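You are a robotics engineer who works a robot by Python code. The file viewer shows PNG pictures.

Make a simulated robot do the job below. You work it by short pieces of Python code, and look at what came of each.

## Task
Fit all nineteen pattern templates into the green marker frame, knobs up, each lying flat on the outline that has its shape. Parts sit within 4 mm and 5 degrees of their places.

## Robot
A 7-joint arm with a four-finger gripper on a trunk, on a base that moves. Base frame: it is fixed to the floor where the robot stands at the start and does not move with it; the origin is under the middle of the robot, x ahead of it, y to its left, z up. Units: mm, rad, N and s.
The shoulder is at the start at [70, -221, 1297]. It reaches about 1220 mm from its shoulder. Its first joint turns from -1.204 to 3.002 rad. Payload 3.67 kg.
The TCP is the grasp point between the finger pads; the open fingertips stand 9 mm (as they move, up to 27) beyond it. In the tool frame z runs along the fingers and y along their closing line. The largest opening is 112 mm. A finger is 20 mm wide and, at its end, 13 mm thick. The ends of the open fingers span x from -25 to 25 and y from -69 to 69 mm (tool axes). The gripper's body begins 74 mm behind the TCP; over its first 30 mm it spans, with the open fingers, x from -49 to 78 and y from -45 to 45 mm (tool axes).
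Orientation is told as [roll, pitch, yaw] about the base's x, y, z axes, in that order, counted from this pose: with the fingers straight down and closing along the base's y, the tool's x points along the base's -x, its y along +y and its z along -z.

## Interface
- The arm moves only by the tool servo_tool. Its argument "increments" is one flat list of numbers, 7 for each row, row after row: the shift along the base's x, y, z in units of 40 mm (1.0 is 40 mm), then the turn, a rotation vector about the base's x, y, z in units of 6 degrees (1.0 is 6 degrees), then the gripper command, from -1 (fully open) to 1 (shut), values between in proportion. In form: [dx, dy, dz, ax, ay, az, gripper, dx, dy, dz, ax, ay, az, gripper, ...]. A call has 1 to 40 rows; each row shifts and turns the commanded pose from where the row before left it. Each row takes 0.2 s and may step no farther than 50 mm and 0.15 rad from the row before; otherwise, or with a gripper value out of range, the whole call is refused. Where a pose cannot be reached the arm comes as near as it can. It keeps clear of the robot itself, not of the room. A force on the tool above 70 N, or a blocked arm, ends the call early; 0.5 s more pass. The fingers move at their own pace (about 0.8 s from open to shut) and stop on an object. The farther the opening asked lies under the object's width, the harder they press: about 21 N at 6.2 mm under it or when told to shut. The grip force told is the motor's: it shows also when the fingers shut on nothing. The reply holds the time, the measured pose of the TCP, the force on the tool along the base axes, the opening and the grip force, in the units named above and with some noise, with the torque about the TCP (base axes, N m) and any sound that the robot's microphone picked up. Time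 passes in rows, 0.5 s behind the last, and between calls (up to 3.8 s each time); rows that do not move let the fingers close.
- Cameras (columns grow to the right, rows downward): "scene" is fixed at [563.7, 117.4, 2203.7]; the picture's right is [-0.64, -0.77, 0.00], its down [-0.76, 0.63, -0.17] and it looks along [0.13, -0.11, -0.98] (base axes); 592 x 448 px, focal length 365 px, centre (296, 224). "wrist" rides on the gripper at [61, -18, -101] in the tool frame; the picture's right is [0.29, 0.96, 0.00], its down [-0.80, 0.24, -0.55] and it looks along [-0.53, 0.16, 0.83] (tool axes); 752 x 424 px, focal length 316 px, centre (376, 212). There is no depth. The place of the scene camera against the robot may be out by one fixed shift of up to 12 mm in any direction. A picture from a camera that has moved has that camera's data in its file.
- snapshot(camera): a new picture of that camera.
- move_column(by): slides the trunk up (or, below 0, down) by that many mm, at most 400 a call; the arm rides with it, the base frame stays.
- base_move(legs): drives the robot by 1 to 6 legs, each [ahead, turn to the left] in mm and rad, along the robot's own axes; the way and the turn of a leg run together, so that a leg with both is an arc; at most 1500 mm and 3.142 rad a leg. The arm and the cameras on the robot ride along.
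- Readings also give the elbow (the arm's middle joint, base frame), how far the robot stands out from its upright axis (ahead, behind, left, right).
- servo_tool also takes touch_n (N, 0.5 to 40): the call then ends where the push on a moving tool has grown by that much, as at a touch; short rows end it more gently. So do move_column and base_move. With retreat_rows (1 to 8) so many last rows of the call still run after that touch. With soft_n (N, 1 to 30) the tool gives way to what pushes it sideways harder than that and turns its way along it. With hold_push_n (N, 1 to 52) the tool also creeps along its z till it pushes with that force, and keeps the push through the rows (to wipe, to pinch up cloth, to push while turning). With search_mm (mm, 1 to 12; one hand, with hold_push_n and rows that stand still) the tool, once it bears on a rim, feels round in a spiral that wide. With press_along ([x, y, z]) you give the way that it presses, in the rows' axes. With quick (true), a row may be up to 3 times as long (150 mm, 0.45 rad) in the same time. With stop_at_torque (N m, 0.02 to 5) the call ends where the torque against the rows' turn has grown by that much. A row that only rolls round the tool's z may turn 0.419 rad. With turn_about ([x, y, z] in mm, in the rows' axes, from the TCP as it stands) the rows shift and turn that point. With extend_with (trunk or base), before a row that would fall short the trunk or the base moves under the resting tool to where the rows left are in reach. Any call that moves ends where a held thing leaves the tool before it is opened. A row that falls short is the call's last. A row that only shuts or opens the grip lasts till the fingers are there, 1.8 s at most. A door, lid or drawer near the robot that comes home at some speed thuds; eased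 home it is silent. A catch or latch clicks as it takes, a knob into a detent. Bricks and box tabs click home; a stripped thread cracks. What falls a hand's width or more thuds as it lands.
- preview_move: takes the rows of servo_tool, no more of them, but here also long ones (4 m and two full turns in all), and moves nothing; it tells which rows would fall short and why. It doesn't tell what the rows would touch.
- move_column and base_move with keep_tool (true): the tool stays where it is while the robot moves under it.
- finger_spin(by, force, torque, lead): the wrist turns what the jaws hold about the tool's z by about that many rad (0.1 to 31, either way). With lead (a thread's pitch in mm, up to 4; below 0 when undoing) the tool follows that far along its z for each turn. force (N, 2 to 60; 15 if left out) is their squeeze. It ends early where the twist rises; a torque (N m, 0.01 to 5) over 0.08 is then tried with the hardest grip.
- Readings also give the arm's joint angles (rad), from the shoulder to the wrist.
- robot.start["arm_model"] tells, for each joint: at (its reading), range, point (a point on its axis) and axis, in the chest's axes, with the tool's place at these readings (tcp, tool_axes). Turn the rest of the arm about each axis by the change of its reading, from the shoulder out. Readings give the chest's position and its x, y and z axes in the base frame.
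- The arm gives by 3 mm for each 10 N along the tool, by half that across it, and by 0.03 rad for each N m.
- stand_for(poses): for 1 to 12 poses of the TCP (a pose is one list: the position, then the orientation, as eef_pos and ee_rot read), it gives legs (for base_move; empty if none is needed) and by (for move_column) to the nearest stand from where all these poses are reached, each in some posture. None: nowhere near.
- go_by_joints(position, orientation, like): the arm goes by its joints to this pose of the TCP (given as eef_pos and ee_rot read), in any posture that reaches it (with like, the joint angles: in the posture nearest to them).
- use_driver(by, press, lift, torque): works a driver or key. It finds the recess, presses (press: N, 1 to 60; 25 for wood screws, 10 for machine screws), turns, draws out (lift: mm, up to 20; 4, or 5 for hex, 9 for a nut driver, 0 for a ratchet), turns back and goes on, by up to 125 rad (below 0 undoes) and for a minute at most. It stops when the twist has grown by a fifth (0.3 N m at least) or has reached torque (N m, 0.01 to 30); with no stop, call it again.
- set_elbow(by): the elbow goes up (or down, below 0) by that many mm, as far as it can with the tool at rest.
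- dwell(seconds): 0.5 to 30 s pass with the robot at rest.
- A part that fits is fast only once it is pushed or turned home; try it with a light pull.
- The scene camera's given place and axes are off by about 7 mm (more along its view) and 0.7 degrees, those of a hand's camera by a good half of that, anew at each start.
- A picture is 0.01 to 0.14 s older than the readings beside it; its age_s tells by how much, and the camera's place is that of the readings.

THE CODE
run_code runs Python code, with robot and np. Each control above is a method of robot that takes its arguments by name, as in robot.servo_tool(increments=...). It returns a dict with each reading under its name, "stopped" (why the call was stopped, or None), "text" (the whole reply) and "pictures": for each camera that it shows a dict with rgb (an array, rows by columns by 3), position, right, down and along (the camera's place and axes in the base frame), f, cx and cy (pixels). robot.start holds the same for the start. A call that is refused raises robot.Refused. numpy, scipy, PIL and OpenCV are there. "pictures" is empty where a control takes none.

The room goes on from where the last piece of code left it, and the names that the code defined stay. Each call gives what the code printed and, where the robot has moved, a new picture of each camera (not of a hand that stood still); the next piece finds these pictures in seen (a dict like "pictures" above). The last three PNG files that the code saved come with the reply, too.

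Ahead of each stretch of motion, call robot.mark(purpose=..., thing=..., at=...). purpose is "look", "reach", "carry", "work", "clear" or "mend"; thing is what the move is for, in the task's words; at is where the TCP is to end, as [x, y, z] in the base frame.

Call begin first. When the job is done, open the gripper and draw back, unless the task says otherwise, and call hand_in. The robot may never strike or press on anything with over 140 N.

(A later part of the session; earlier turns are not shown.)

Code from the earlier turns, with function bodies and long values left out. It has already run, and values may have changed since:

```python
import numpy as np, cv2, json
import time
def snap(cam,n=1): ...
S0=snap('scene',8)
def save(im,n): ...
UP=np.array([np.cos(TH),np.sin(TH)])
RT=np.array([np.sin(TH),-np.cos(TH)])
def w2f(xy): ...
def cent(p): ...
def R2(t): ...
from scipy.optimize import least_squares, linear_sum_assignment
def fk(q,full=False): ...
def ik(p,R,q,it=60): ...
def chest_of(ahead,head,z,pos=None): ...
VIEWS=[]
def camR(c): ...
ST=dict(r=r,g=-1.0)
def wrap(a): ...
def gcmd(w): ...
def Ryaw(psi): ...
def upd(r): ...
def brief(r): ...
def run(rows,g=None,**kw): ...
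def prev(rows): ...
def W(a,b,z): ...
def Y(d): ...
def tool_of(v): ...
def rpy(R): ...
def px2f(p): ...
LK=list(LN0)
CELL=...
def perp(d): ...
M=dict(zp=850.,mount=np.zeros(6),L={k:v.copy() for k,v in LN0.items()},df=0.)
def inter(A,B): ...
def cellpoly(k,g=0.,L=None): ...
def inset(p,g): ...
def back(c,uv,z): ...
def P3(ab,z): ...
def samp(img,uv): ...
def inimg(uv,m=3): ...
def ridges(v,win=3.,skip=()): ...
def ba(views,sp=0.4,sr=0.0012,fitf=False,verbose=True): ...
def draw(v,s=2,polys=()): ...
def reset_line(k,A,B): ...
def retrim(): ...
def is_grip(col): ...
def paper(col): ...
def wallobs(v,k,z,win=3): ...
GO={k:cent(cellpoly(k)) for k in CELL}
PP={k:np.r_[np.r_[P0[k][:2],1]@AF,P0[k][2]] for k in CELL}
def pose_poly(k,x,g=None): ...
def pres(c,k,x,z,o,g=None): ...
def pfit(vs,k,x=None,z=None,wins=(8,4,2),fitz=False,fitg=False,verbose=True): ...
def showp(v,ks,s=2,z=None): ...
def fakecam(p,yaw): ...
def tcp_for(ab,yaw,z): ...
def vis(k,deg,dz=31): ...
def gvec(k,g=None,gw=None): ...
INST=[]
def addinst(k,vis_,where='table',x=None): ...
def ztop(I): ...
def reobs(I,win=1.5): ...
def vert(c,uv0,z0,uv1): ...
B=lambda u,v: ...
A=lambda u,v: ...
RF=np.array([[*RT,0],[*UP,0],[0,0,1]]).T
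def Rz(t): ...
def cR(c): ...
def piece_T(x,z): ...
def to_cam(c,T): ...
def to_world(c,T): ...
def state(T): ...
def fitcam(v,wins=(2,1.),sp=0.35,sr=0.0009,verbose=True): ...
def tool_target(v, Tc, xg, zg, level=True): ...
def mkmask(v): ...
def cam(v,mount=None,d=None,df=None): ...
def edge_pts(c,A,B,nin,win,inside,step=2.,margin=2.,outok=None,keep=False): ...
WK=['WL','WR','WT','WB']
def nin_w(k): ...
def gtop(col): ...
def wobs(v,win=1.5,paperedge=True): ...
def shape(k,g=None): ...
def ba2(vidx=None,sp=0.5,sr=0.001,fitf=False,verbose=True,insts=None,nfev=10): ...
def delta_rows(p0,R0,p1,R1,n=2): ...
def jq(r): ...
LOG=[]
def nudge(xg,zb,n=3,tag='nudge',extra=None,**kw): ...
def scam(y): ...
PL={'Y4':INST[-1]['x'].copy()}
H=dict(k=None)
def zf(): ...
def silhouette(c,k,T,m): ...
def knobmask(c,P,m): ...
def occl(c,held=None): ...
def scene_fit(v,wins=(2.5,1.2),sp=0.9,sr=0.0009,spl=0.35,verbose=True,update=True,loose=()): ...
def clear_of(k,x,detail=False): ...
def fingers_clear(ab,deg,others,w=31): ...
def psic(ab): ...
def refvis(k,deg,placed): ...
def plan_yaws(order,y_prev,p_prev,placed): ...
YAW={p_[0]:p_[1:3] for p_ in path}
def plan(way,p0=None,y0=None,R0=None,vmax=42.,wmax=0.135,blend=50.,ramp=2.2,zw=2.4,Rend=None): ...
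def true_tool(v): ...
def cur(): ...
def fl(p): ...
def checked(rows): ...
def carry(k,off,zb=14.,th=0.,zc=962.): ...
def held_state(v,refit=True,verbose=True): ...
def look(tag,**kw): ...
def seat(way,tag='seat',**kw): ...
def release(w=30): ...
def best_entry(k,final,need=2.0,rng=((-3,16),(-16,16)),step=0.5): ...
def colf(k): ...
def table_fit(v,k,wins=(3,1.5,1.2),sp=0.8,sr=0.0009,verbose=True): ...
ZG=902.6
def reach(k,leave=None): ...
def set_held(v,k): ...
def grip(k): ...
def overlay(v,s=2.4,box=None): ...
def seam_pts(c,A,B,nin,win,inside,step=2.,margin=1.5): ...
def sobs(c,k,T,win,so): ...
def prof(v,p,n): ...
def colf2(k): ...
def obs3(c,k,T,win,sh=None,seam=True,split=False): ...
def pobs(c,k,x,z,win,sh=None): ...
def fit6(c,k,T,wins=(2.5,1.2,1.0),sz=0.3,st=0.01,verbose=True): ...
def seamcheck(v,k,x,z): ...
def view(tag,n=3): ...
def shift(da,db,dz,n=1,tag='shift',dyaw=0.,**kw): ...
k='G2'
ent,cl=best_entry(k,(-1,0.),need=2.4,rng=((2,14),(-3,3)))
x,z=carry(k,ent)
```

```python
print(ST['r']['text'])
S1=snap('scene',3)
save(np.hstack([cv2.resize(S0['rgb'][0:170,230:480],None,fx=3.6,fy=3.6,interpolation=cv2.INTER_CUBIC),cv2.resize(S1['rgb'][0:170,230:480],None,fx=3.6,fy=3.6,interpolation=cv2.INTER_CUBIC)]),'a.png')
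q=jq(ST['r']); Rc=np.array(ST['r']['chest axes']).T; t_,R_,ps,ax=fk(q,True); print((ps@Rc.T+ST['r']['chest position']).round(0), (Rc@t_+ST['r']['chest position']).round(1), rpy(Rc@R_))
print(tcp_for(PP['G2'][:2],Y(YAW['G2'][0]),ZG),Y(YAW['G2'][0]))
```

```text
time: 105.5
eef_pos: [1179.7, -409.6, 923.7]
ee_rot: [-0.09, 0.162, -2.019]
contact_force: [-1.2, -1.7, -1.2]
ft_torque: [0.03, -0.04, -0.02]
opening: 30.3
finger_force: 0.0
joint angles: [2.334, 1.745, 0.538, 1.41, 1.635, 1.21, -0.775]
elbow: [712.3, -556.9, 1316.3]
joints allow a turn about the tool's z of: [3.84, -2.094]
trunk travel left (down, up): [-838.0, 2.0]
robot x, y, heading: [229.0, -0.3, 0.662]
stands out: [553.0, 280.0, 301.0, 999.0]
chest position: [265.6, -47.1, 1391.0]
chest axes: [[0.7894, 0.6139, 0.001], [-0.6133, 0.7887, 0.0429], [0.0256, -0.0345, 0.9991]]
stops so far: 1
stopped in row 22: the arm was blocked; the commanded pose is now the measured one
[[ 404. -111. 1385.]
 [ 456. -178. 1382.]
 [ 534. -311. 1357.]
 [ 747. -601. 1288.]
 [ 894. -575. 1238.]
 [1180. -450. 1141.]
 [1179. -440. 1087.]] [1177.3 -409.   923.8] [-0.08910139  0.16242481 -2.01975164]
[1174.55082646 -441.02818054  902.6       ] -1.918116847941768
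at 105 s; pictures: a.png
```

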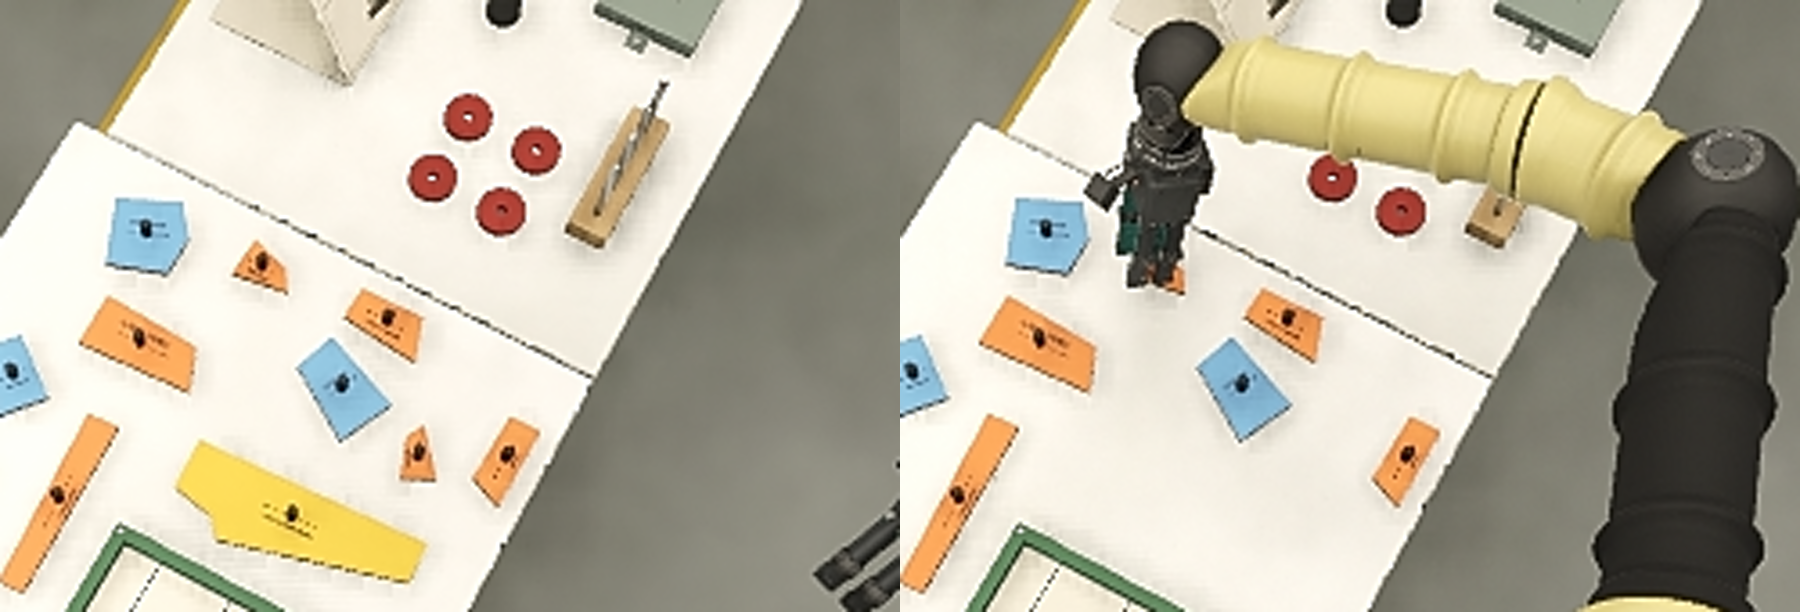

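```python
def rob(p,r):
    x,y,h=r['robot x, y, heading']; d=np.array(p[:2])-[x,y]; return int(d@[np.cos(h),np.sin(h)]),int(d@[np.sin(h),-np.cos(h)])
for vv in VIEWS:
    if 'r' in vv and (vv['tag'].endswith(('down','over')) or vv['tag'][0]=='v'):
        r_=vv['r']; print(vv['tag'],'tcp fwd,right',rob(r_['eef_pos'],r_),'elbow',rob(r_['elbow'],r_),'chest',r_['chest position'],r_['chest axes'][2],r_['trunk travel left (down, up)'])
v=view('lean'); 
for kk in ['G2','B4','B6']: pfit([v],kk,wins=(6,3,1.5)); print('   was',PP[kk][:2].round(1),np.degrees(PP[kk][2]).round(1))
```

```text
v1 tcp fwd,right (475, 383) elbow (149, 734) chest [231.8, 0.7, 1297.6] [0.0005, -0.0004, 1.0] [-745.0, 95.0]
v2 tcp fwd,right (549, 133) elbow (427, 567) chest [231.9, -0.3, 1296.4] [0.0005, -0.0006, 1.0] [-745.0, 95.0]
Y4_hover tcp fwd,right (661, -30) elbow (555, 377) chest [232.0, 0.2, 1295.2] [0.0003, -0.0001, 1.0] [-745.0, 95.0]
Y4_down tcp fwd,right (662, -30) elbow (565, 368) chest [232.1, 0.1, 1295.2] [0.0004, -0.0002, 1.0] [-745.0, 95.0]
Y4_over tcp fwd,right (429, 179) elbow (432, 582) chest [231.8, -0.4, 1296.5] [0.0005, -0.0002, 1.0] [-745.0, 95.0]
G4_down tcp fwd,right (788, 172) elbow (534, 459) chest [231.2, 0.4, 1387.0] [0.0004, -0.0003, 1.0] [-833.0, 7.0]
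G4_over tcp fwd,right (483, 89) elbow (530, 470) chest [230.9, 0.0, 1383.2] [0.0004, -0.0002, 1.0] [-833.0, 7.0]
Y1_down tcp fwd,right (813, -160) elbow (589, 198) chest [230.7, 0.3, 1383.7] [0.0003, 0.0, 1.0] [-833.0, 7.0]
Y1_over tcp fwd,right (615, 224) elbow (466, 555) chest [231.4, -0.4, 1386.3] [0.0005, -0.0002, 1.0] [-833.0, 7.0]
G1_down tcp fwd,right (266, 741) elbow (-188, 653) chest [231.3, -0.9, 1386.1] [0.0004, -0.0005, 1.0] [-834.0, 6.0]
G1_over tcp fwd,right (601, 118) elbow (516, 487) chest [232.3, 0.9, 1385.9] [0.0004, -0.0003, 1.0] [-834.0, 6.0]
Y3_down tcp fwd,right (893, 127) elbow (564, 387) chest [231.5, 0.1, 1388.5] [0.0003, -0.0002, 1.0] [-834.0, 6.0]
Y3_over tcp fwd,right (479, 203) elbow (443, 585) chest [232.0, -0.2, 1385.4] [0.0005, -0.0002, 1.0] [-834.0, 6.0]
Y2_down tcp fwd,right (384, 658) elbow (-75, 704) chest [232.0, -0.3, 1386.5] [0.0004, -0.0004, 1.0] [-835.0, 5.0]
Y2_over tcp fwd,right (539, 230) elbow (439, 588) chest [230.6, 0.1, 1388.4] [0.0003, -0.0003, 1.0] [-835.0, 5.0]
G3_down tcp fwd,right (738, 597) elbow (361, 654) chest [232.6, 0.1, 1387.4] [0.0008, -0.0005, 1.0] [-837.0, 3.0]
G3_over tcp fwd,right (392, 294) elbow (313, 684) chest [231.5, -0.4, 1390.6] [0.0005, -0.0002, 1.0] [-837.0, 3.0]
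G2_down tcp fwd,right (498, 907) elbow (39, 736) chest [265.6, -47.1, 1391.0] [0.0256, -0.0345, 0.9991] [-838.0, 2.0]
lean tcp [1177.62 -410.5   924.97] rpy [-0.0881  0.1609 -2.0173]
G2 x [574.83 167.56] deg 85.42 z 869.26 g 0.33 edges [(61, 0.0), (19, -0.07), (19, 0.02), (3, -0.24)] mad 0.06
   was [573.1 168.7] 86.1
B4 x [550.86 295.86] deg -68.32 z 869.26 g 0.33 edges [(131, -0.05), (0, None), (1, -0.41), (73, -0.1), (54, 0.15)] mad 0.08
   was [547.2 299.2] -68.4
B6 x [493.82  23.56] deg -22.34 z 869.26 g 0.32 edges [(62, -0.1), (119, 0.1), (75, -0.16), (126, 0.08)] mad 0.12
   was [491.5  24.4] -22.4
at 105 s; pictures: none, as the robot has not moved
```

```python
p,_=cur(); tgt=W(150,60,1010)
rows,Q=plan([(p+[0,0,70],ST['yaw']),(tgt,Y(-110))],vmax=28)
checked(rows); print(len(rows))
robot.mark(purpose="mend",thing="arm drawn in after the robot leaned",at=fl(tgt))
r=run(rows); print(r['text']); v=view('righted')
```

```text
22
t 111.2 pos [931.5, -86.0, 1008.2] f [165.7  59.9] rot [0.067, -0.075, -1.501] F [0.2, 0.4, 0.7] open 30.3 0.0 q [ 2.18  1.51  0.56  2.19  1.27  1.29 -0.25] elb [787.3, -505.4, 1396.0] chz 1391.0 stop None
    ["joints allow a turn about the tool's z of: [3.142, -2.793]", 'stops so far: 1']
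time: 111.2
eef_pos: [931.5, -86.0, 1008.2]
ee_rot: [0.067, -0.075, -1.501]
contact_force: [0.2, 0.4, 0.7]
ft_torque: [-0.01, 0.03, 0.01]
opening: 30.3
finger_force: 0.0
joint angles: [2.182, 1.508, 0.565, 2.192, 1.274, 1.286, -0.251]
elbow: [787.3, -505.4, 1396.0]
joints allow a turn about the tool's z of: [3.142, -2.793]
trunk travel left (down, up): [-838.0, 2.0]
robot x, y, heading: [228.9, -0.1, 0.662]
stands out: [559.0, 280.0, 300.0, 824.0]
chest position: [231.5, 0.6, 1391.0]
chest axes: [[0.7894, 0.6138, 0.0], [-0.6138, 0.7894, 0.0001], [0.0001, 0.0, 1.0]]
stops so far: 1
righted tcp [ 930.87  -86.13 1008.53] rpy [ 0.0673 -0.0763 -1.5015]
at 111 s; pictures: scene, wrist
```

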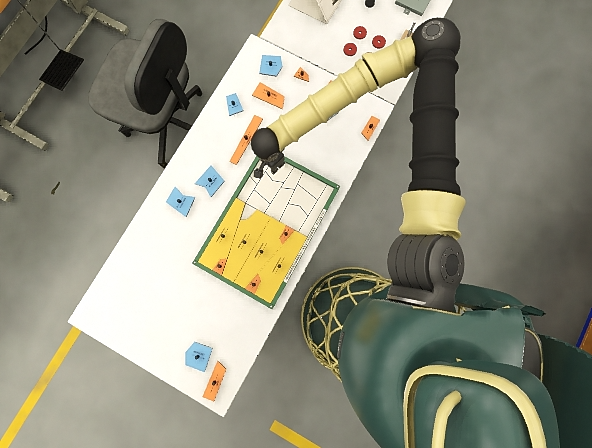

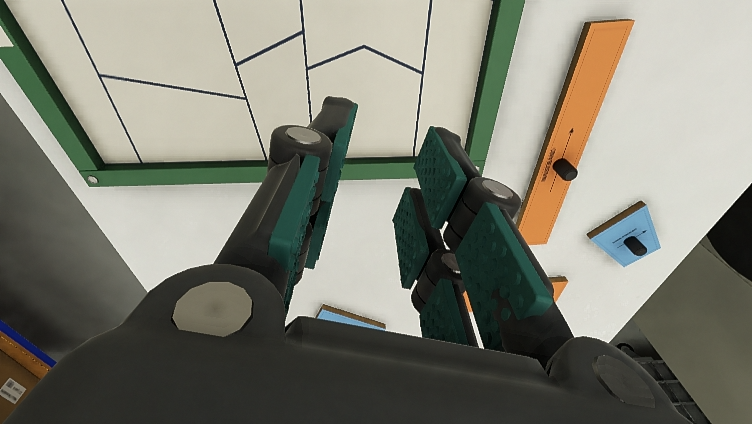

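```python
v=ST['v']; H['k']=None
scene_fit(v,wins=(4,2,1.2),sp=2,sr=0.002)
save(overlay(v,2),'a.png')
for i,vv in enumerate(VIEWS): print(i,vv['tag'],end='; ')
```

```text
cam d [ 0.3   2.1  -0.64  1.19  1.17  0.46] lines 287 0.06 walls {'WR': (62, 0.04), 'WT': (43, -0.15), 'WB': (45, 0.45)}
 placed 
0 v0; 1 v1; 2 v2; 3 Y4_hover; 4 Y4_down; 5 Y4_grip; 6 Y4_over; 7 Y4_rim; 8 Y4_nudge; 9 Y4_nudge; 10 Y4_seat; 11 Y4_left; 12 G4_down; 13 G4_grip; 14 G4_over; 15 G4_low; 16 G4_seat; 17 Y1_down; 18 Y1_grip; 19 Y1_over; 20 Y1_low; 21 Y1_seat; 22 G1_down; 23 G1_grip; 24 G1_over; 25 G1_low; 26 G1_seat; 27 Y3_down; 28 Y3_grip; 29 Y3_over; 30 Y3_low; 31 Y3_seat; 32 Y2_down; 33 Y2_grip; 34 Y2_over; 35 Y2_low; 36 Y2_seat; 37 G3_down; 38 G3_grip; 39 G3_over; 40 G3_low; 41 G3_seat; 42 G3_shift; 43 G2_down; 44 lean; 45 righted;
at 111 s; pictures: a.png
```

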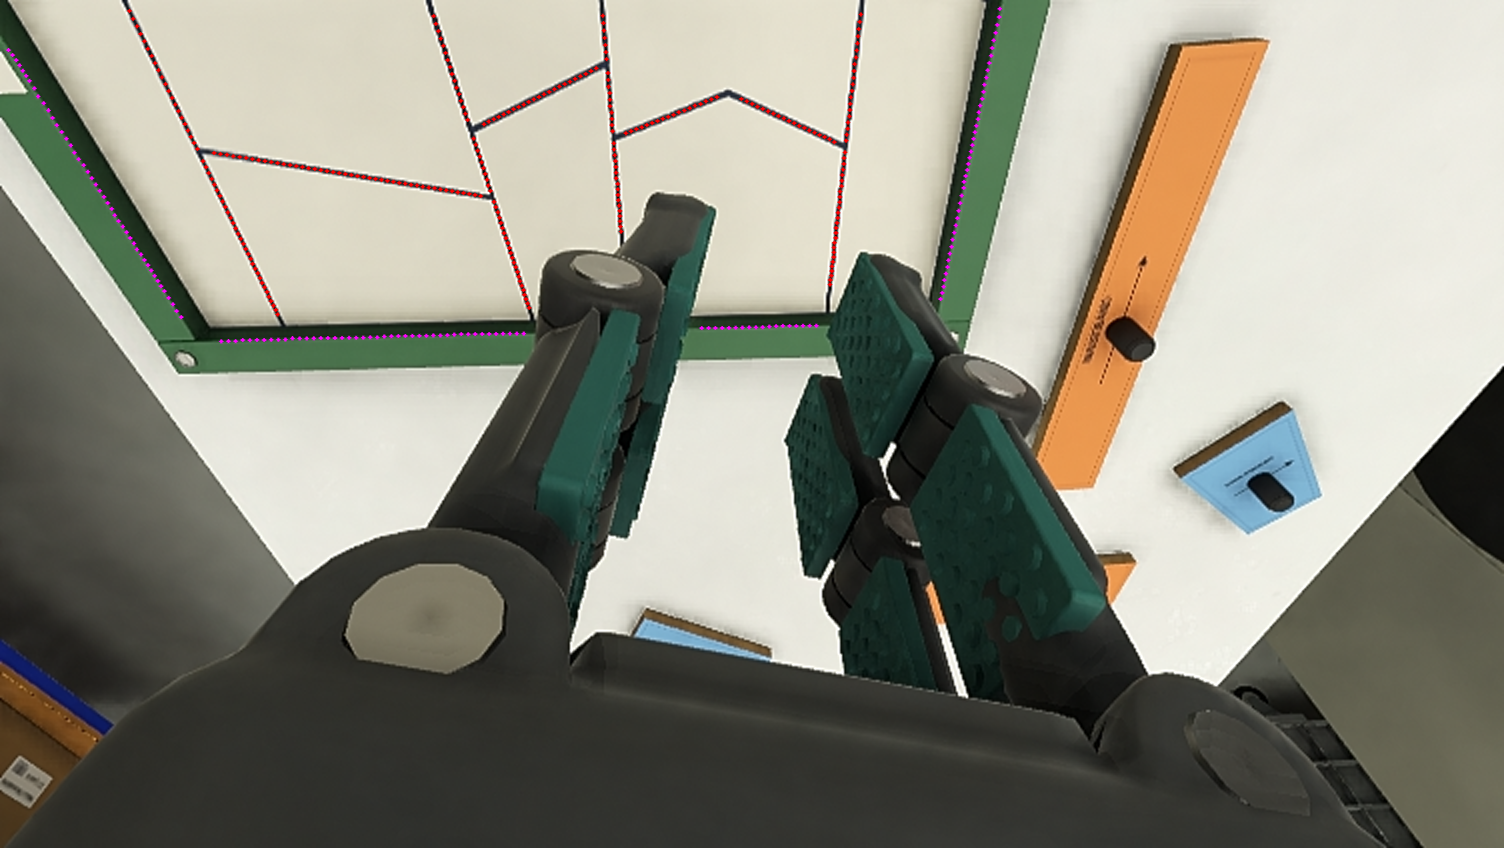

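```python
import copy
M_old=copy.deepcopy(M); PL_old={k:x.copy() for k,x in PL.items()}
INS2=[I for I in INST[:8]]
for I in INS2: reobs(I,1.5)
def tab_inst(vi,kk,x):
    vv=VIEWS[vi]; o_=pfit([vv],kk,x=x,wins=(5,2.5,1.2),verbose=False)
    if o_ is None: return
    c=cam(vv); m=np.zeros((424,752),np.uint8); knobmask(c,P3(o_[0][:2],M['zt']),m); c['mask']=c['mask']|(cv2.dilate(m,np.ones((5,5)))>0)
    INS2.append(dict(k=kk,x=o_[0],where='table',obs={vi:pobs(c,kk,o_[0],M['zt'],1.2)}))
for vi,kk in [(12,'B5'),(17,'Y1'),(17,'B3'),(27,'Y3'),(32,'Y2'),(37,'B1'),(37,'B2'),(44,'B6'),(45,'O5'),(45,'B1')]: tab_inst(vi,kk,PP[kk])
for vi in [24,29,34,39,42]:
    for kk,o in VIEWS[vi]['po'].items():
        if len(o)>120: INS2.append(dict(k=kk,x=PL[kk].copy(),where='frame',obs={vi:o}))
VID=[0,1,2,3,4,6,11,12,14,17,19,24,27,29,32,34,37,39,42,44,45]
t=time.time(); ba2(VID,sp=1.0,sr=0.001,insts=INS2,verbose=2,nfev=8); print(time.time()-t)
print({k:np.round([(M['L'][k][j]-M_old['L'][k][j])@perp(M['L'][k][1]-M['L'][k][0]) for j in (0,1)],2).tolist() for k in LK})
for I in INS2:
    if I['where']=='frame': print(I['k'],list(I['obs']),(I['x'][:2]-GO[I['k']]).round(2),round(I['x'][2]*1e3,1))
```

```text
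{'zp': (866.64, 1.06), 'zt': (869.27, 1.06), 'th': (8.68, 0.06), 'g': (0.38, 0.02), 'df': (-0.0, 0.01), 'hw': (0.96, 0.06), 'wo': (0.65, 0.06), 'wh': (8.18, 0.07)} mount [-2.34 -0.64 -0.13 -5.17 -0.43  0.75] sd [0.3  0.3  1.   0.26 0.32 1.43]
   0 v0 (484, 0.046) (419, 0.074) [-0.55  0.41  0.5   0.35  1.01  0.99] {'WTt': (38, -0.02), 'WLt': (75, 0.07), 'WBt': (7, 0.22), 'WLp': (74, -0.06), 'WTp': (82, 0.01), 'WBp': (36, -0.23)}
   1 v1 (537, 0.05) (356, 0.117) [-0.43  0.08 -0.73  0.43 -0.45 -0.28] {'WRp': (72, 0.0), 'WTt': (160, 0.03), 'WLt': (66, -0.09), 'WLp': (64, 0.18), 'WTp': (164, -0.09), 'WRt': (64, 0.12)}
   2 v2 (397, 0.063) (305, 0.09) [ 0.73 -0.44 -0.39  0.84 -0.45 -0.94] {'WTp': (49, -0.04), 'WTt': (46, 0.04), 'WBp': (118, -0.23), 'WBt': (13, 0.27)}
   3 Y4_hover (20, 0.074) (1139, 0.147) [-0.32 -0.6  -0.36 -1.04  0.86  0.2 ] {'WLt': (37, 0.06)}
   4 Y4_down (0, 0) (1047, 0.152) [-0.23 -0.93 -0.35 -0.96 -0.69 -0.4 ] {}
   6 Y4_over (281, 0.059) (0, 0) [-0.26 -0.87  0.56 -0.91  0.53 -0.1 ] {'WRp': (4, -0.16), 'WLp': (51, 0.35), 'WLt': (61, -0.32)}
   11 Y4_left (534, 0.059) (720, 0.154) [ 0.47  0.73  0.06  0.15  0.37 -0.62] {'WRp': (46, -0.06), 'WTt': (8, 0.05), 'WLt': (89, -0.04), 'WLp': (40, 0.27), 'WTp': (10, -0.19), 'WRt': (40, 0.15)}
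   12 G4_down (0, 0) (334, 0.138) [ 0.    0.    0.59  0.24 -0.31  0.  ] {}
   14 G4_over (281, 0.044) (0, 0) [ 0.29  0.99 -0.3   1.43 -0.01 -0.77] {'WRt': (10, -0.34), 'WLt': (24, 0.17), 'WBt': (3, -0.01)}
   17 Y1_down (0, 0) (1054, 0.152) [-0.    0.   -0.34  0.29 -0.48 -0.  ] {}
   19 Y1_over (332, 0.061) (0, 0) [ 0.57 -0.83  1.24 -0.03  0.2   1.47] {'WTt': (190, -0.1), 'WLt': (22, 0.19), 'WBt': (24, -0.06)}
   24 G1_over (167, 0.043) (351, 0.193) [-0.52  0.12  0.25 -0.03 -0.28  1.47] {'WLt': (25, 0.09), 'WBt': (16, -0.07)}
   27 Y3_down (0, 0) (886, 0.181) [ 0.    0.   -1.    0.01 -0.33  0.  ] {}
   29 Y3_over (101, 0.068) (223, 0.121) [-0.41  0.28  0.53 -0.24  0.09 -0.85] {'WLt': (43, 0.03), 'WBt': (62, 0.13)}
   32 Y2_down (0, 0) (807, 0.158) [ 0.   -0.    0.56 -0.55  0.11  0.  ] {}
   34 Y2_over (216, 0.069) (579, 0.127) [ 0.12 -0.49 -0.05  0.03  1.07 -1.68] {'WLt': (34, -0.2), 'WBt': (31, 0.11)}
   37 G3_down (0, 0) (537, 0.119) [ 0.    0.   -0.63  0.25  0.16  0.  ] {}
   39 G3_over (206, 0.076) (574, 0.153) [ 0.15  0.3   0.28 -0.6  -0.37  0.32] {'WRt': (15, -0.58), 'WBt': (62, 0.12)}
   42 G3_shift (191, 0.08) (714, 0.158) [0.67 0.27 0.14 0.01 0.37 0.68] {'WRt': (2, -0.93), 'WBt': (77, 0.09)}
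   44 lean (0, 0) (381, 0.143) [-0.   -0.    0.02  0.63  0.1   0.  ] {}
   45 righted (287, 0.06) (404, 0.09) [-0.22  1.08 -0.58  0.58  0.82  0.42] {'WRt': (62, 0.09), 'WTt': (43, -0.14), 'WBt': (45, 0.12)}
42.68592619895935
{'V': [0.13, -0.09], 'L1': [-0.45, -0.58], 'L2': [-0.38, -0.6], 'L3': [-0.29, -0.71], 'H1': [-0.68, -0.91], 'H2': [-0.68, -0.86], 'H3': [-0.64, -0.92], 'H4': [-0.6, -1.04], 'g1a': [-0.24, -0.48], 'g1b': [-0.14, -0.1], 'g2a': [0.54, 0.72], 'g2b': [0.55, 0.27], 'g3a': [0.61, 0.56], 'g3b': [0.24, 0.23], 'g4a': [-0.4, -0.48], 'g4b': [-0.14, -0.16], 'c1': [0.45, 0.4], 'c2': [0.32, 0.23], 'c3a': [0.51, 0.46], 'c3b': [-0.15, -0.23], 'c4': [-0.24, -0.3], 'c5a': [-0.18, -0.25], 'c5b': [0.26, 0.2], 'c6': [0.14, 0.13], 'WL': [-0.21, -0.42], 'WR': [0.47, 0.25], 'WT': [-0.25, -0.61], 'WB': [-0.52, -0.87]}
Y4 [11] [-0.64  0.4 ] -4.0
Y1 [24] [-0.78  0.39] 0.7
Y4 [29] [-0.55 -0.48] 1.8
Y1 [34] [-0.68  0.25] -0.3
G1 [34] [-0.11  0.58] -10.3
Y3 [34] [ 0.26 -1.89] -0.6
Y4 [39] [-0.13 -0.74] -1.1
Y3 [39] [ 0.26 -1.74] -0.1
Y4 [42] [-0.72 -0.7 ] -0.6
Y3 [42] [ 0.02 -1.36] 1.9
at 111 s; pictures: none, as the robot has not moved
```

```python
for kk in CELL:
    gn=cent(cellpoly(kk))
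    if kk in PL: PL[kk][:2]+=gn-GO[kk]
    GO[kk]=gn
import inspect
def scene_fit(v,wins=(2.5,1.2),sp=1.0,sr=0.001,spl=0.35,verbose=True,update=True,loose=()):
    N=np.array([perp(M['L'][k][1]-M['L'][k][0]) for k in LK]); E=np.array([M['L'][k][0] for k in LK]); SC=np.array([1,1,1,1e-3,1e-3,1e-3])
    sw=np.array([np.sign(nin_w(k)@N[i]) if k[0]=='W' else 0 for i,k in enumerate(LK)])
    ks=list(PL); X0=np.array([PL[k] for k in ks]); X=X0.copy(); y0=np.zeros(6); v['d']=np.zeros(6)
    rad=np.array([np.linalg.norm(shape(k),axis=1).max() for k in ks]); SH=[shape(k) for k in ks]
    NN=[np.c_[e[:,1],-e[:,0]]/np.linalg.norm(e,axis=1)[:,None] for e in (np.roll(s,-1,0)-s for s in SH)]
    sg=np.array([1.5 if k in loose else spl for k in ks])
    for win in wins:
        c=cam(v); c['mask']=occl(c,(H['k'],to_world(c,H['Tc'])) if H['k'] else None)
        o=ridges(v,win); o=o[~c['mask'][o[:,2].astype(int),o[:,1].astype(int)]]; v['obs']=o; li=o[:,0].astype(int)
        wo=[]
        for k in WK:
            A,B=M['L'][k]; n=nin_w(k); n3=np.r_[n[0]*RT+n[1]*UP,0]; z=M['zp']+M['wh']
            wo+=[(LK.index(k),*q,1) for q in edge_pts(c,P3(A-n*M['wo'],z),P3(B-n*M['wo'],z),-n3,win,gtop,margin=6,step=3)]
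        wo=np.array(wo).reshape(-1,5); wi=wo[:,0].astype(int); v['wobs']=wo
        po=[pobs(c,k,x,zf(),min(win,2.0)) for k,x in zip(ks,X)]; act=[i for i in range(len(ks)) if len(po[i])>=10]
        def parts(y):
            cc=cam(v,d=y[:6]*SC)
            r1=((w2f(back(cc,o[:,1:3],M['zp']))-E[li])*N[li]).sum(1)
            r2=((w2f(back(cc,wo[:,1:3],M['zp']+M['wh']))-E[wi])*N[wi]).sum(1)*sw[wi]+M['wo']
            r3=[]
            for j,i in enumerate(act):
                x=X0[i]+y[6+3*j:9+3*j]*[1,1,1/rad[i]]; q=(w2f(back(cc,po[i][:,1:3],zf()))-x[:2])@R2(x[2]); ii=po[i][:,0].astype(int)
                r3.append(((q-SH[i][ii])*NN[i][ii]).sum(1))
            return r1,r2,r3
        def res(y):
            r1,r2,r3=parts(y); rr=np.concatenate([r1*o[:,3]/0.5,r2*wo[:,3]/1.0]+[r*po[i][:,3]/1.3 for r,i in zip(r3,act)]); rr=rr/(1+(rr/(0.7*win))**2)**.25
            return np.r_[rr,y[:3]/sp,y[3:6]*1e-3/sr,y[6:]/np.repeat(sg[act],3)]
        s=least_squares(res,np.r_[y0,np.concatenate([(X[i]-X0[i])*[1,1,rad[i]] for i in act]+[[]])],max_nfev=12); y0=s.x[:6]; v['d']=y0*SC
        for j,i in enumerate(act): X[i]=X0[i]+s.x[6+3*j:9+3*j]*[1,1,1/rad[i]]
    r1,r2,r3=parts(s.x); md=lambda a:round(float(np.median(np.abs(a))),2) if len(a) else None
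    if verbose:
        print(' cam d',y0.round(2),'lines',len(r1),md(r1),'walls',{LK[i]:(int((wi==i).sum()),round(float(np.median(r2[wi==i])),2)) for i in np.unique(wi)})
        print(' placed',' '.join('%s(%.1f,%.1f,%.0f|n%d e%.2f)'%(ks[i],*(X[i][:2]-GO[ks[i]]),X[i][2]*1e3,len(r),md(r)) for r,i in zip(r3,act)))
    v['po']={ks[i]:po[i] for i in act}
    if update:
        for i in act: PL[ks[i]]=X[i]
    return {k:x for k,x in zip(ks,X)}
scene_fit(ST['v'])
cst,path=plan_yaws(['O2','B3'],-107,np.array([165,60]),list(PL)); print(path)
YAW.update({p_[0]:p_[1:3] for p_ in path})
```

```text
cam d [-0.29  1.12 -0.54  0.28  0.39  0.46] lines 287 0.05 walls {'WR': (62, 0.05), 'WT': (43, -0.15), 'WB': (44, 0.12)}
 placed 
[('O2', -188, -17, 0.2, 0.16, 245), ('B3', -65, 13, 0.29, 0.2, 20)]
at 111 s; pictures: none, as the robot has not moved
```

```python
_brief=brief
def brief(r):
    print('t',r['time'],'f',w2f(r['eef_pos']).round(1),r['eef_pos'][2],'rot',r['ee_rot'],'F',r['contact_force'],'open',r['opening'],r['finger_force'],'q',np.round(r['joint angles'],2),'tcp/elb',rob(r['eef_pos'],r),rob(r['elbow'],r),r['elbow'][2],'lean',r['chest axes'][2][:2],'stop',r['stopped'])
    ex=[l for l in r['text'].split('\n') if l.split(':')[0] not in ('time','eef_pos','ee_rot','contact_force','ft_torque','opening','finger_force','joint angles','elbow','trunk travel left (down, up)','robot x, y, heading','stands out','chest position','chest axes','stops so far',"joints allow a turn about the tool's z of")]
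    if ex: print('   ',ex)
k='O2'; reach(k); save(showp(ST['v'],[k],2),'a.png'); grip(k); x,z=carry(k,[-2.0,-2.0])
```

```text
t 116.9 f [-578.1 -136.1] 904.7 rot [0.002, 0.0, -2.915] F [-0.6, -0.3, 0.4] open 30.3 0.0 q [ 1.49 -0.05  1.12  1.68  1.43  1.14  2.22] tcp/elb (529, -268) (584, 159) 1331.3 lean [0.0001, 0.0001] stop None
O2_down tcp [479.48 537.94 905.43] rpy [ 1.5000e-03 -1.6000e-03 -2.9141e+00]
 cam d [ 0.13 -0.47 -0.61 -0.19  0.51  0.01] O2(-1.7,0.2,-10|n371 e0.07)
   O2 edges [(58, -0.25), (61, 0.01), (198, -0.02), (54, 0.03)]
 knob in tool [16.  -0.2 35.9]
t 117.5 f [-577.3 -135.6] 904.0 rot [0.002, 0.0, -2.915] F [0.3, -0.7, -0.6] open 13.0 15.9 q [ 1.49 -0.05  1.12  1.68  1.43  1.14  2.22] tcp/elb (529, -268) (588, 161) 1328.1 lean [0.0003, 0.0] stop None
    ['mean force: [-0.09, 0.14, 0.28]']
O2_grip tcp [479.94 536.82 903.3 ] rpy [ 1.3000e-03 -1.3000e-03 -2.9133e+00]
 cam d [-0.03  0.12 -0.5  -0.17  0.38  0.  ] O2(0.4,-0.1,1|n369 e0.07)
   O2 edges [(47, -0.16), (61, 0.0), (199, -0.02), (62, 0.03)]
t 123.7 f [171.1 133.6] 921.4 rot [0.001, 0.002, 0.067] F [-1.0, -0.1, -0.2] open 13.0 16.1 q [ 2.08  1.25  0.43  1.92  1.48  0.9  -1.93] tcp/elb (570, 526) (243, 709) 1445.8 lean [0.0008, -0.0004] stop None
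O2_over tcp [1001.98  -64.29  922.92] rpy [0.0014 0.0001 0.0687]
 inhand O2 shift [ 0.01 -0.01  0.04] rot mrad [-4.9  1.9 -0.3] edges [(47, -0.12), (61, 0.02), (200, -0.01), (62, 0.06)] mad 0.08
 cam d [-0.98  0.38 -0.39 -0.18  0.24  0.12] lines 69 0.03 walls {'WR': (13, 0.06), 'WT': (60, -0.08)}
 placed Y1(-1.0,0.4,-1|n113 e0.07)
 HELD O2 off [-1.94 -2.04] mrad -7.8 height 12.43 tilt [-2.3 -6.9] clear {'WR': 2.81, 'WT': 2.67}
at 124 s; pictures: scene, wrist, a.png
```

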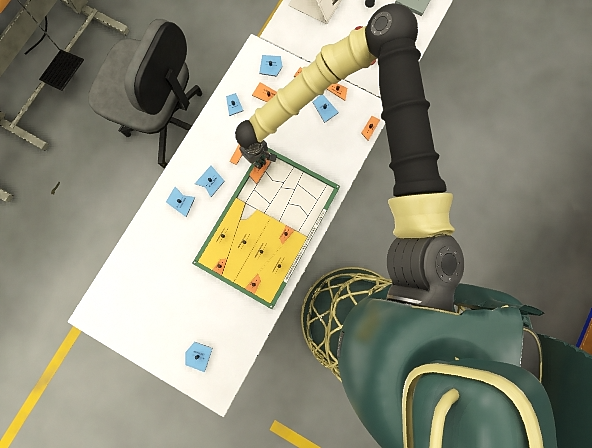

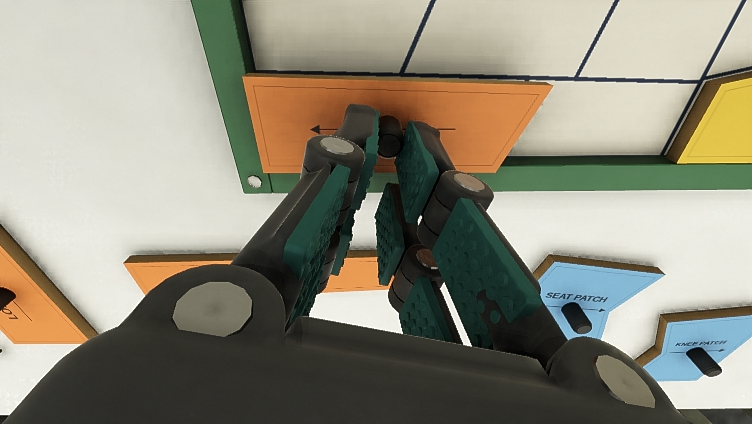

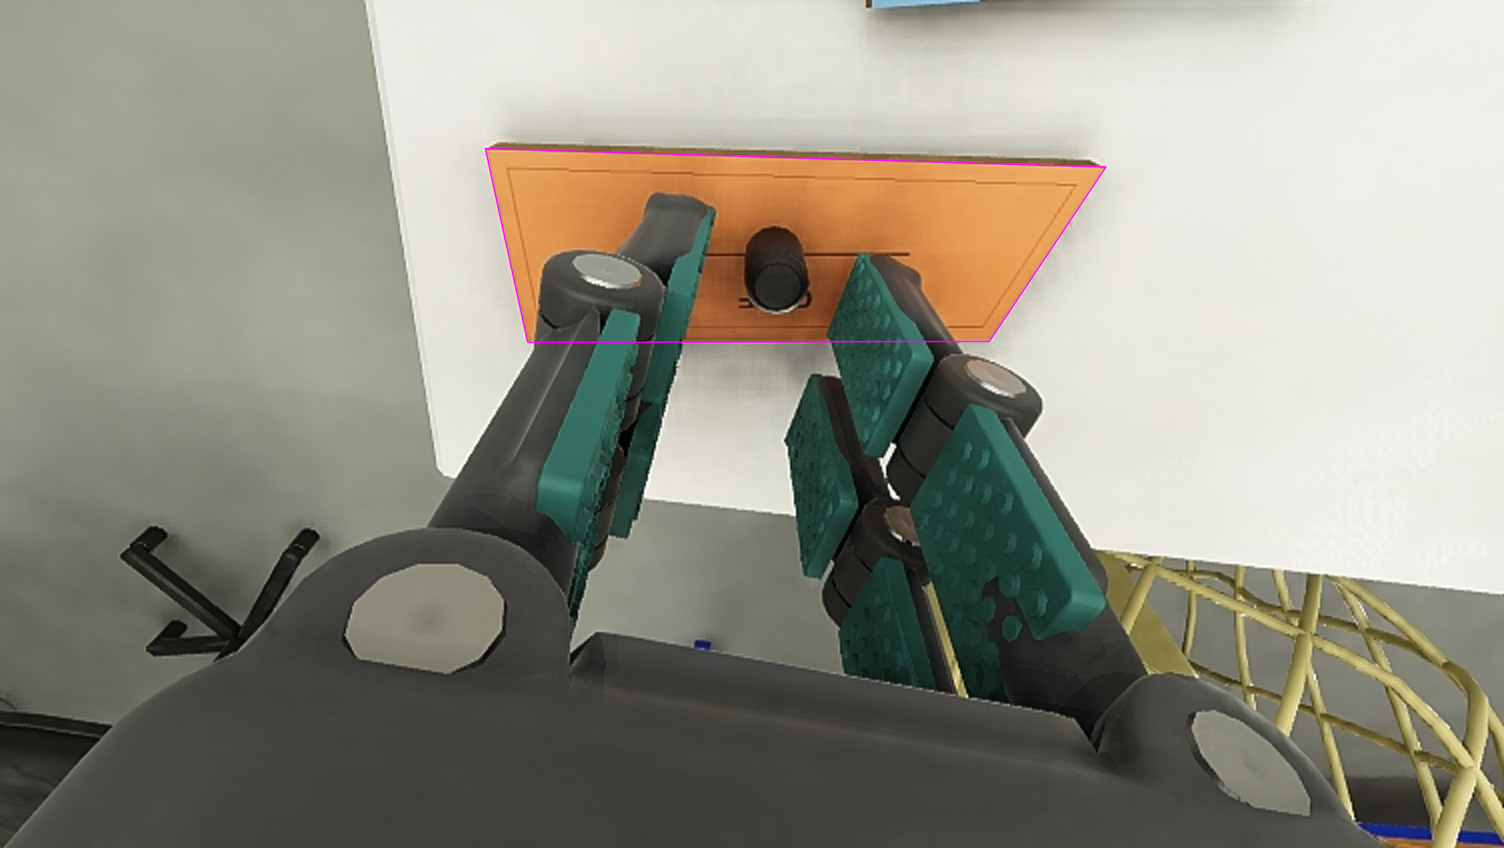

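```python
def seat(way,tag='seat',level=False,**kw):
    v=ST['v']; k=H['k']; p,R=true_tool(v); p0,R0=p,R; rows=[]; x0,z0=H['x'].copy(),H['zb']; Tw=to_world(cam(v),H['Tc'])
    for w in way:
        th=w[4] if len(w)>4 else 0
        Tg=piece_T(np.r_[GO[k]+w[:2],th],zf()+w[2]); dR=Tg[0]@Tw[0].T if level else Rz(th-x0[2])
        pg,Rg=Tg[1]+dR@(p0-Tw[1]),dR@R0; rows.append(delta_rows(p,R,pg,Rg,w[3])); p,R=pg,Rg
    r=run(np.vstack(rows),**kw); x,z=look(tag); F=np.array(r['contact_force'])
    want=np.r_[GO[k]+w[:2]-x0[:2],w[2]-z0,(th-x0[2])*1e3]; got=np.r_[x[:2]-x0[:2],z-z0,(x[2]-x0[2])*1e3]
    print(' want',want.round(2),'err',(got-want).round(2),'F(a,b,z)',(RF.T@F).round(1)); LOG.append((k,want,got,RF.T@F)); return x,z
x,z=seat([(-1.6,-1.6,4,2)],'low')
if z<6.5 and min(clear_of(k,x,True).values())>-0.3:
    x,z=seat([(1.2,1.2,1.0,2),(1.2,1.2,-1.0,1)])
```

```text
t 125.1 f [170.1 134.4] 913.7 rot [0.002, 0.0, 0.076] F [0.0, -0.5, -1.1] open 13.0 15.4 q [ 2.06  1.24  0.43  1.92  1.48  0.88 -1.94] tcp/elb (571, 525) (248, 709) 1442.5 lean [0.0007, -0.0005] stop None
O2_low tcp [1002.13  -65.19  914.69] rpy [0.0005 0.0004 0.0786]
 inhand O2 shift [-0.01 -0.01  0.02] rot mrad [-3.1  0.2  0.1] edges [(47, -0.08), (61, 0.03), (203, -0.01), (62, 0.04)] mad 0.07
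 cam d [-1.04 -0.01  0.16  0.85 -0.06 -0.24] lines 65 0.03 walls {'WR': (17, -0.06), 'WT': (59, 0.15)}
 placed Y1(-1.1,0.4,-0|n102 e0.02)
 HELD O2 off [-1.69 -1.89] mrad 1.8 height 5.09 tilt [-2.6 -9.9] clear {'WR': 2.68, 'WT': 2.81}
 want [ 0.34  0.44 -8.43  7.84] err [-0.09 -0.29  1.09  1.82] F(a,b,z) [ 0.5 -0.2 -1.1]
t 126.0 f [173.6 136.2] 908.6 rot [0.0, 0.002, 0.078] F [-1.7, 0.0, 2.8] open 13.0 15.9 q [ 2.04  1.23  0.43  1.9   1.49  0.87 -1.95] tcp/elb (572, 529) (252, 708) 1441.9 lean [0.0004, -0.0004] stop None
O2_seat tcp [1004.87  -65.94  910.92] rpy [-0.0006  0.0012  0.0779]
 inhand O2 shift [-0.04 -0.02 -0.  ] rot mrad [-1.8 -1.3 -3.1] edges [(49, -0.12), (61, 0.02), (203, -0.0), (62, 0.02)] mad 0.08
 cam d [-0.78  0.72 -0.09  0.76 -0.06  0.24] lines 58 0.04 walls {'WR': (16, -0.08), 'WT': (57, 0.07)}
 placed Y1(-1.1,0.4,-0|n73 e0.06)
 HELD O2 off [0.53 0.57] mrad -1.5 height 0.28 tilt [ -0.4 -12.8] clear {'WR': 0.47, 'WT': 0.38}
 want [ 2.89  3.09 -6.09 -1.82] err [-0.67 -0.63  1.28 -1.49] F(a,b,z) [-0.6 -1.6  2.8]
at 126 s; pictures: scene, wrist
```

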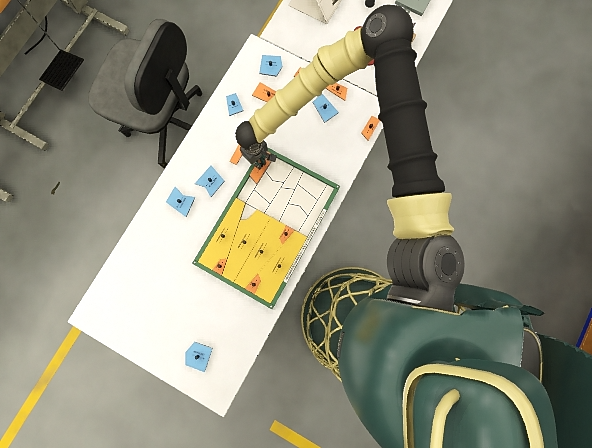

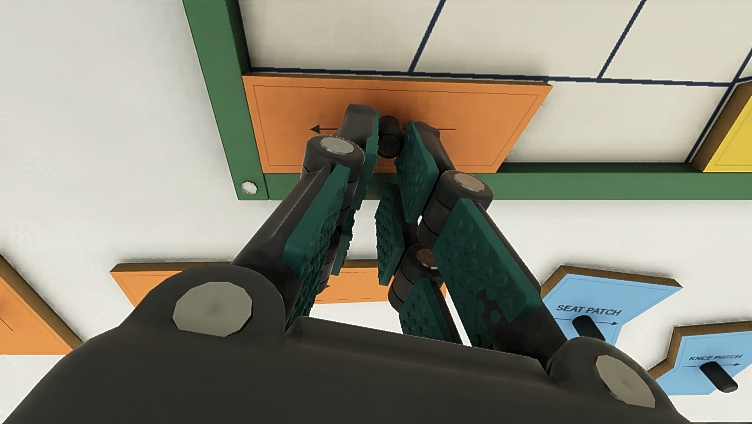

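```python
release()
k='B3'; reach(k); save(showp(ST['v'],[k],2),'a.png'); grip(k); x,z=carry(k,[-2.0,-2.0])
```

```text
t 126.6 f [174.6 136.5] 908.8 rot [0.0, 0.003, 0.08] F [0.6, 0.8, 0.0] open 30.1 0.2 q [ 2.04  1.23  0.43  1.9   1.49  0.87 -1.95] tcp/elb (572, 530) (252, 708) 1441.9 lean [0.0008, -0.0005] stop None
    ['mean force: [-0.7, 0.2, 1.0]']
t 131.7 f [-517.6  -17. ] 901.4 rot [0.004, -0.003, -0.764] F [0.6, -0.2, 0.7] open 30.1 0.0 q [ 1.63  0.04  0.96  1.65  1.59  0.97 -0.13] tcp/elb (625, -176) (591, 217) 1394.1 lean [0.0004, -0.0002] stop None
B3_down tcp [614.04 523.76 901.13] rpy [-3.000e-04 -5.500e-03 -7.617e-01]
 cam d [ 0.38  0.15 -0.81 -0.05 -0.04 -0.01] B3(0.0,-1.4,0|n264 e0.05)
   B3 edges [(37, -0.02), (0, None), (48, -0.01), (90, 0.0), (89, 0.01)]
 knob in tool [17.1 -2.6 31.9]
t 132.2 f [-517.4  -16.7] 901.3 rot [0.003, -0.003, -0.764] F [1.0, 0.4, 0.3] open 13.0 16.6 q [ 1.63  0.05  0.96  1.65  1.59  0.97 -0.14] tcp/elb (625, -176) (591, 217) 1394.1 lean [0.0003, 0.0] stop None
    ['mean force: [-0.17, -0.29, -0.25]']
B3_grip tcp [614.3  523.73 901.12] rpy [-7.000e-04 -5.400e-03 -7.618e-01]
 cam d [-0.38 -0.35 -0.97 -0.25  0.06  0.01] B3(-0.7,1.7,4|n289 e0.04)
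   B3 edges [(14, -0.09), (0, None), (62, 0.0), (91, -0.01), (122, 0.01)]
t 137.3 f [182.   68.7] 922.9 rot [0.006, -0.003, 0.593] F [-0.1, -0.4, 0.0] open 13.0 16.5 q [ 2.28  1.34  0.21  2.06  1.37  0.92 -2.39] tcp/elb (505, 517) (191, 725) 1440.5 lean [0.0006, -0.0007] stop None
B3_over tcp [946.14 -97.24 923.48] rpy [ 0.0038 -0.0051  0.5922]
 inhand B3 shift [0.1  0.   0.01] rot mrad [-0.3  0.5  0. ] edges [(15, 0.03), (0, None), (64, 0.0), (92, 0.0), (124, 0.0)] mad 0.03
 cam d [-1.74  1.25  0.41  0.02  0.32  0.36] lines 175 0.05 walls {'WL': (9, -1.48), 'WR': (61, -0.08), 'WT': (13, 0.51)}
 placed Y1(-1.1,0.3,-0|n156 e0.12) Y3(-0.2,-1.2,3|n44 e0.03) Y2(-1.0,-0.8,-0|n225 e0.08) O2(0.5,0.5,-1|n41 e0.06)
 HELD B3 off [-3.96 -5.19] mrad -3.5 height 17.26 tilt [-5.1 -2.1] clear {'WR': 4.84}
at 137 s; pictures: scene, wrist, a.png
```

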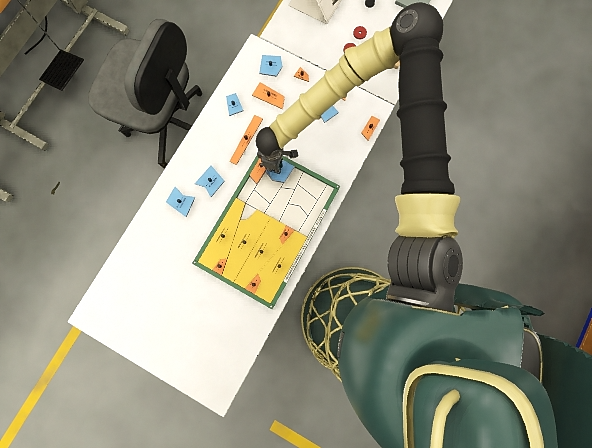

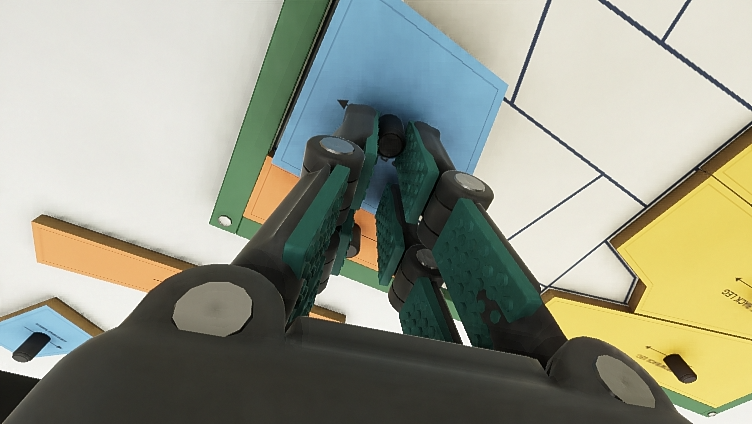

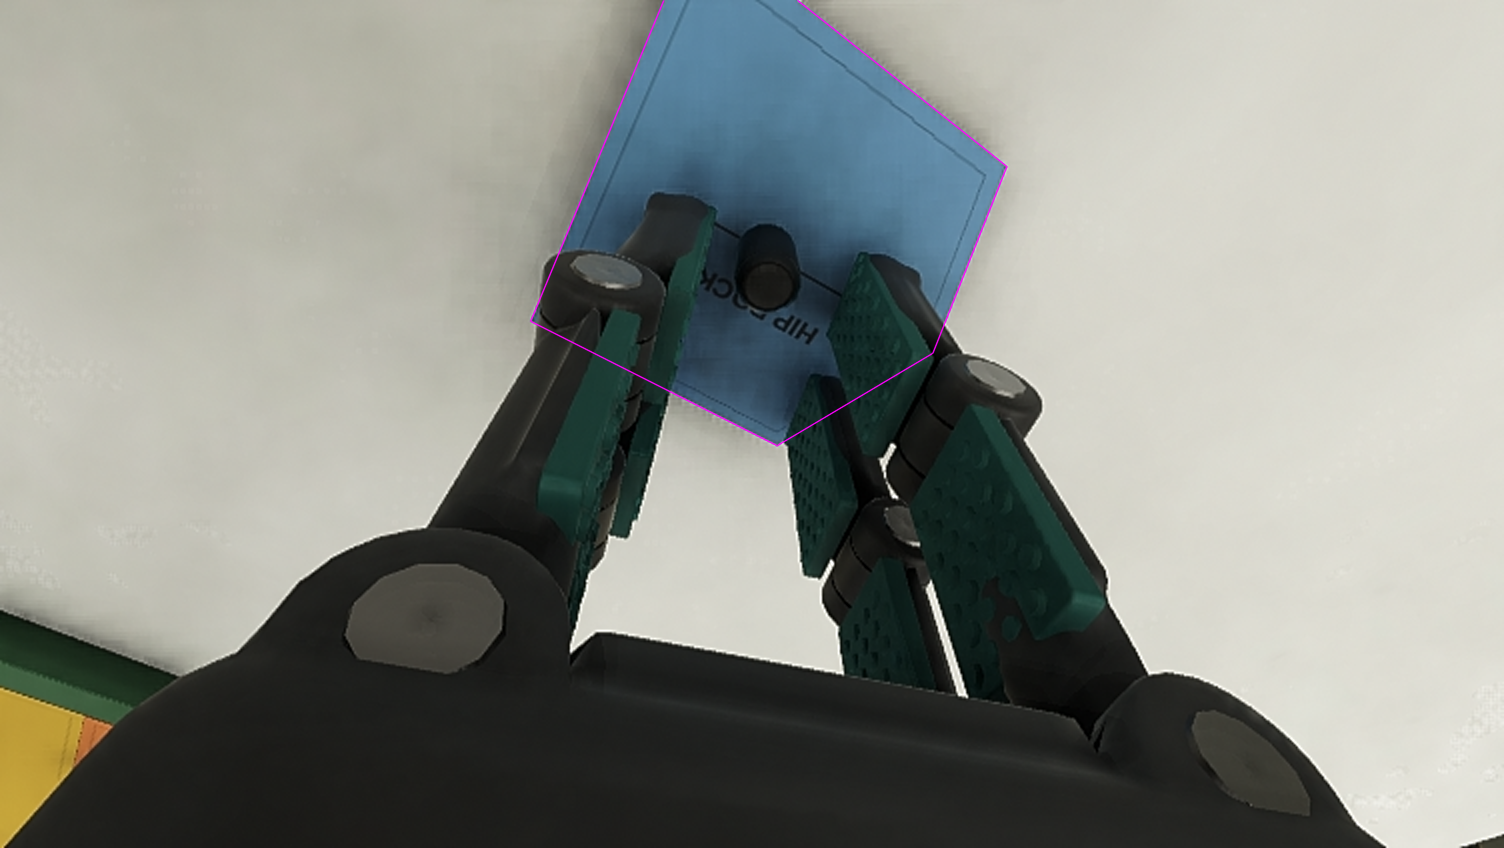

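```python
x,z=seat([(-2.2,-2.4,10.5,1),(-1.8,-1.8,4,2)],'low')
if z<6.5 and min(clear_of(k,x,True).values())>-0.3:
    x,z=seat([(1.3,1.7,1.0,2),(1.3,1.7,-1.0,1)])
```

```text
t 138.2 f [183.   75.2] 908.7 rot [0.004, -0.003, 0.593] F [0.2, 0.9, -0.8] open 13.0 16.8 q [ 2.22  1.31  0.23  2.04  1.38  0.87 -2.38] tcp/elb (510, 520) (208, 722) 1445.9 lean [0.0007, -0.0002] stop None
B3_low tcp [950.64 -97.22 908.11] rpy [ 0.0048 -0.0036  0.5926]
 inhand B3 shift [-0.02 -0.01  0.01] rot mrad [ 0.7 -0.2  0.1] edges [(15, 0.05), (0, None), (64, -0.01), (92, 0.02), (124, 0.0)] mad 0.04
 cam d [-1.85  0.78 -0.31 -0.36 -0.07 -0.05] lines 159 0.04 walls {'WL': (1, -2.96), 'WR': (63, -0.07), 'WT': (13, 0.29)}
 placed Y1(-1.0,0.4,-1|n138 e0.11) Y2(-1.1,-0.7,-1|n190 e0.12) O2(0.4,0.5,-1|n64 e0.06)
 HELD B3 off [-2.33  0.04] mrad -3.4 height 1.91 tilt [-5.2 -2.8] clear {'WR': 3.22, 'O2': 1.24}
 want [  2.16   3.39 -13.26   3.52] err [-0.53  1.84 -2.09 -3.44] F(a,b,z) [-0.8  0.5 -0.8]
t 139.0 f [185.8  74.9] 906.6 rot [0.006, -0.003, 0.593] F [-1.9, 1.4, 0.1] open 13.0 17.0 q [ 2.22  1.31  0.23  2.03  1.38  0.86 -2.4 ] tcp/elb (509, 523) (206, 722) 1443.5 lean [0.0003, -0.0002] stop None
B3_seat tcp [952.32 -99.42 907.36] rpy [ 0.0062 -0.0024  0.5914]
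 inhand B3 shift [ 0.02  0.03 -0.  ] rot mrad [-0.3 -0.2  2.4] edges [(15, 0.01), (0, None), (64, -0.01), (92, -0.0), (124, 0.0)] mad 0.03
 cam d [-0.45  1.03  0.29  0.81 -0.21  1.35] lines 163 0.05 walls {'WL': (1, -2.69), 'WR': (16, -0.16), 'WT': (14, 0.15)}
 placed Y1(-1.0,0.5,-1|n144 e0.14) Y2(-1.1,-0.7,-1|n175 e0.10) O2(0.5,0.6,-1|n57 e0.07)
 HELD B3 off [0.6  1.61] mrad -0.9 height 0.95 tilt [-7.1 -4. ] clear {'WR': 0.4, 'O2': -0.26}
 want [ 3.63  1.66 -2.91  3.44] err [-0.7  -0.09  1.95 -0.85] F(a,b,z) [-2.  -1.3  0.1]
at 139 s; pictures: scene, wrist
```

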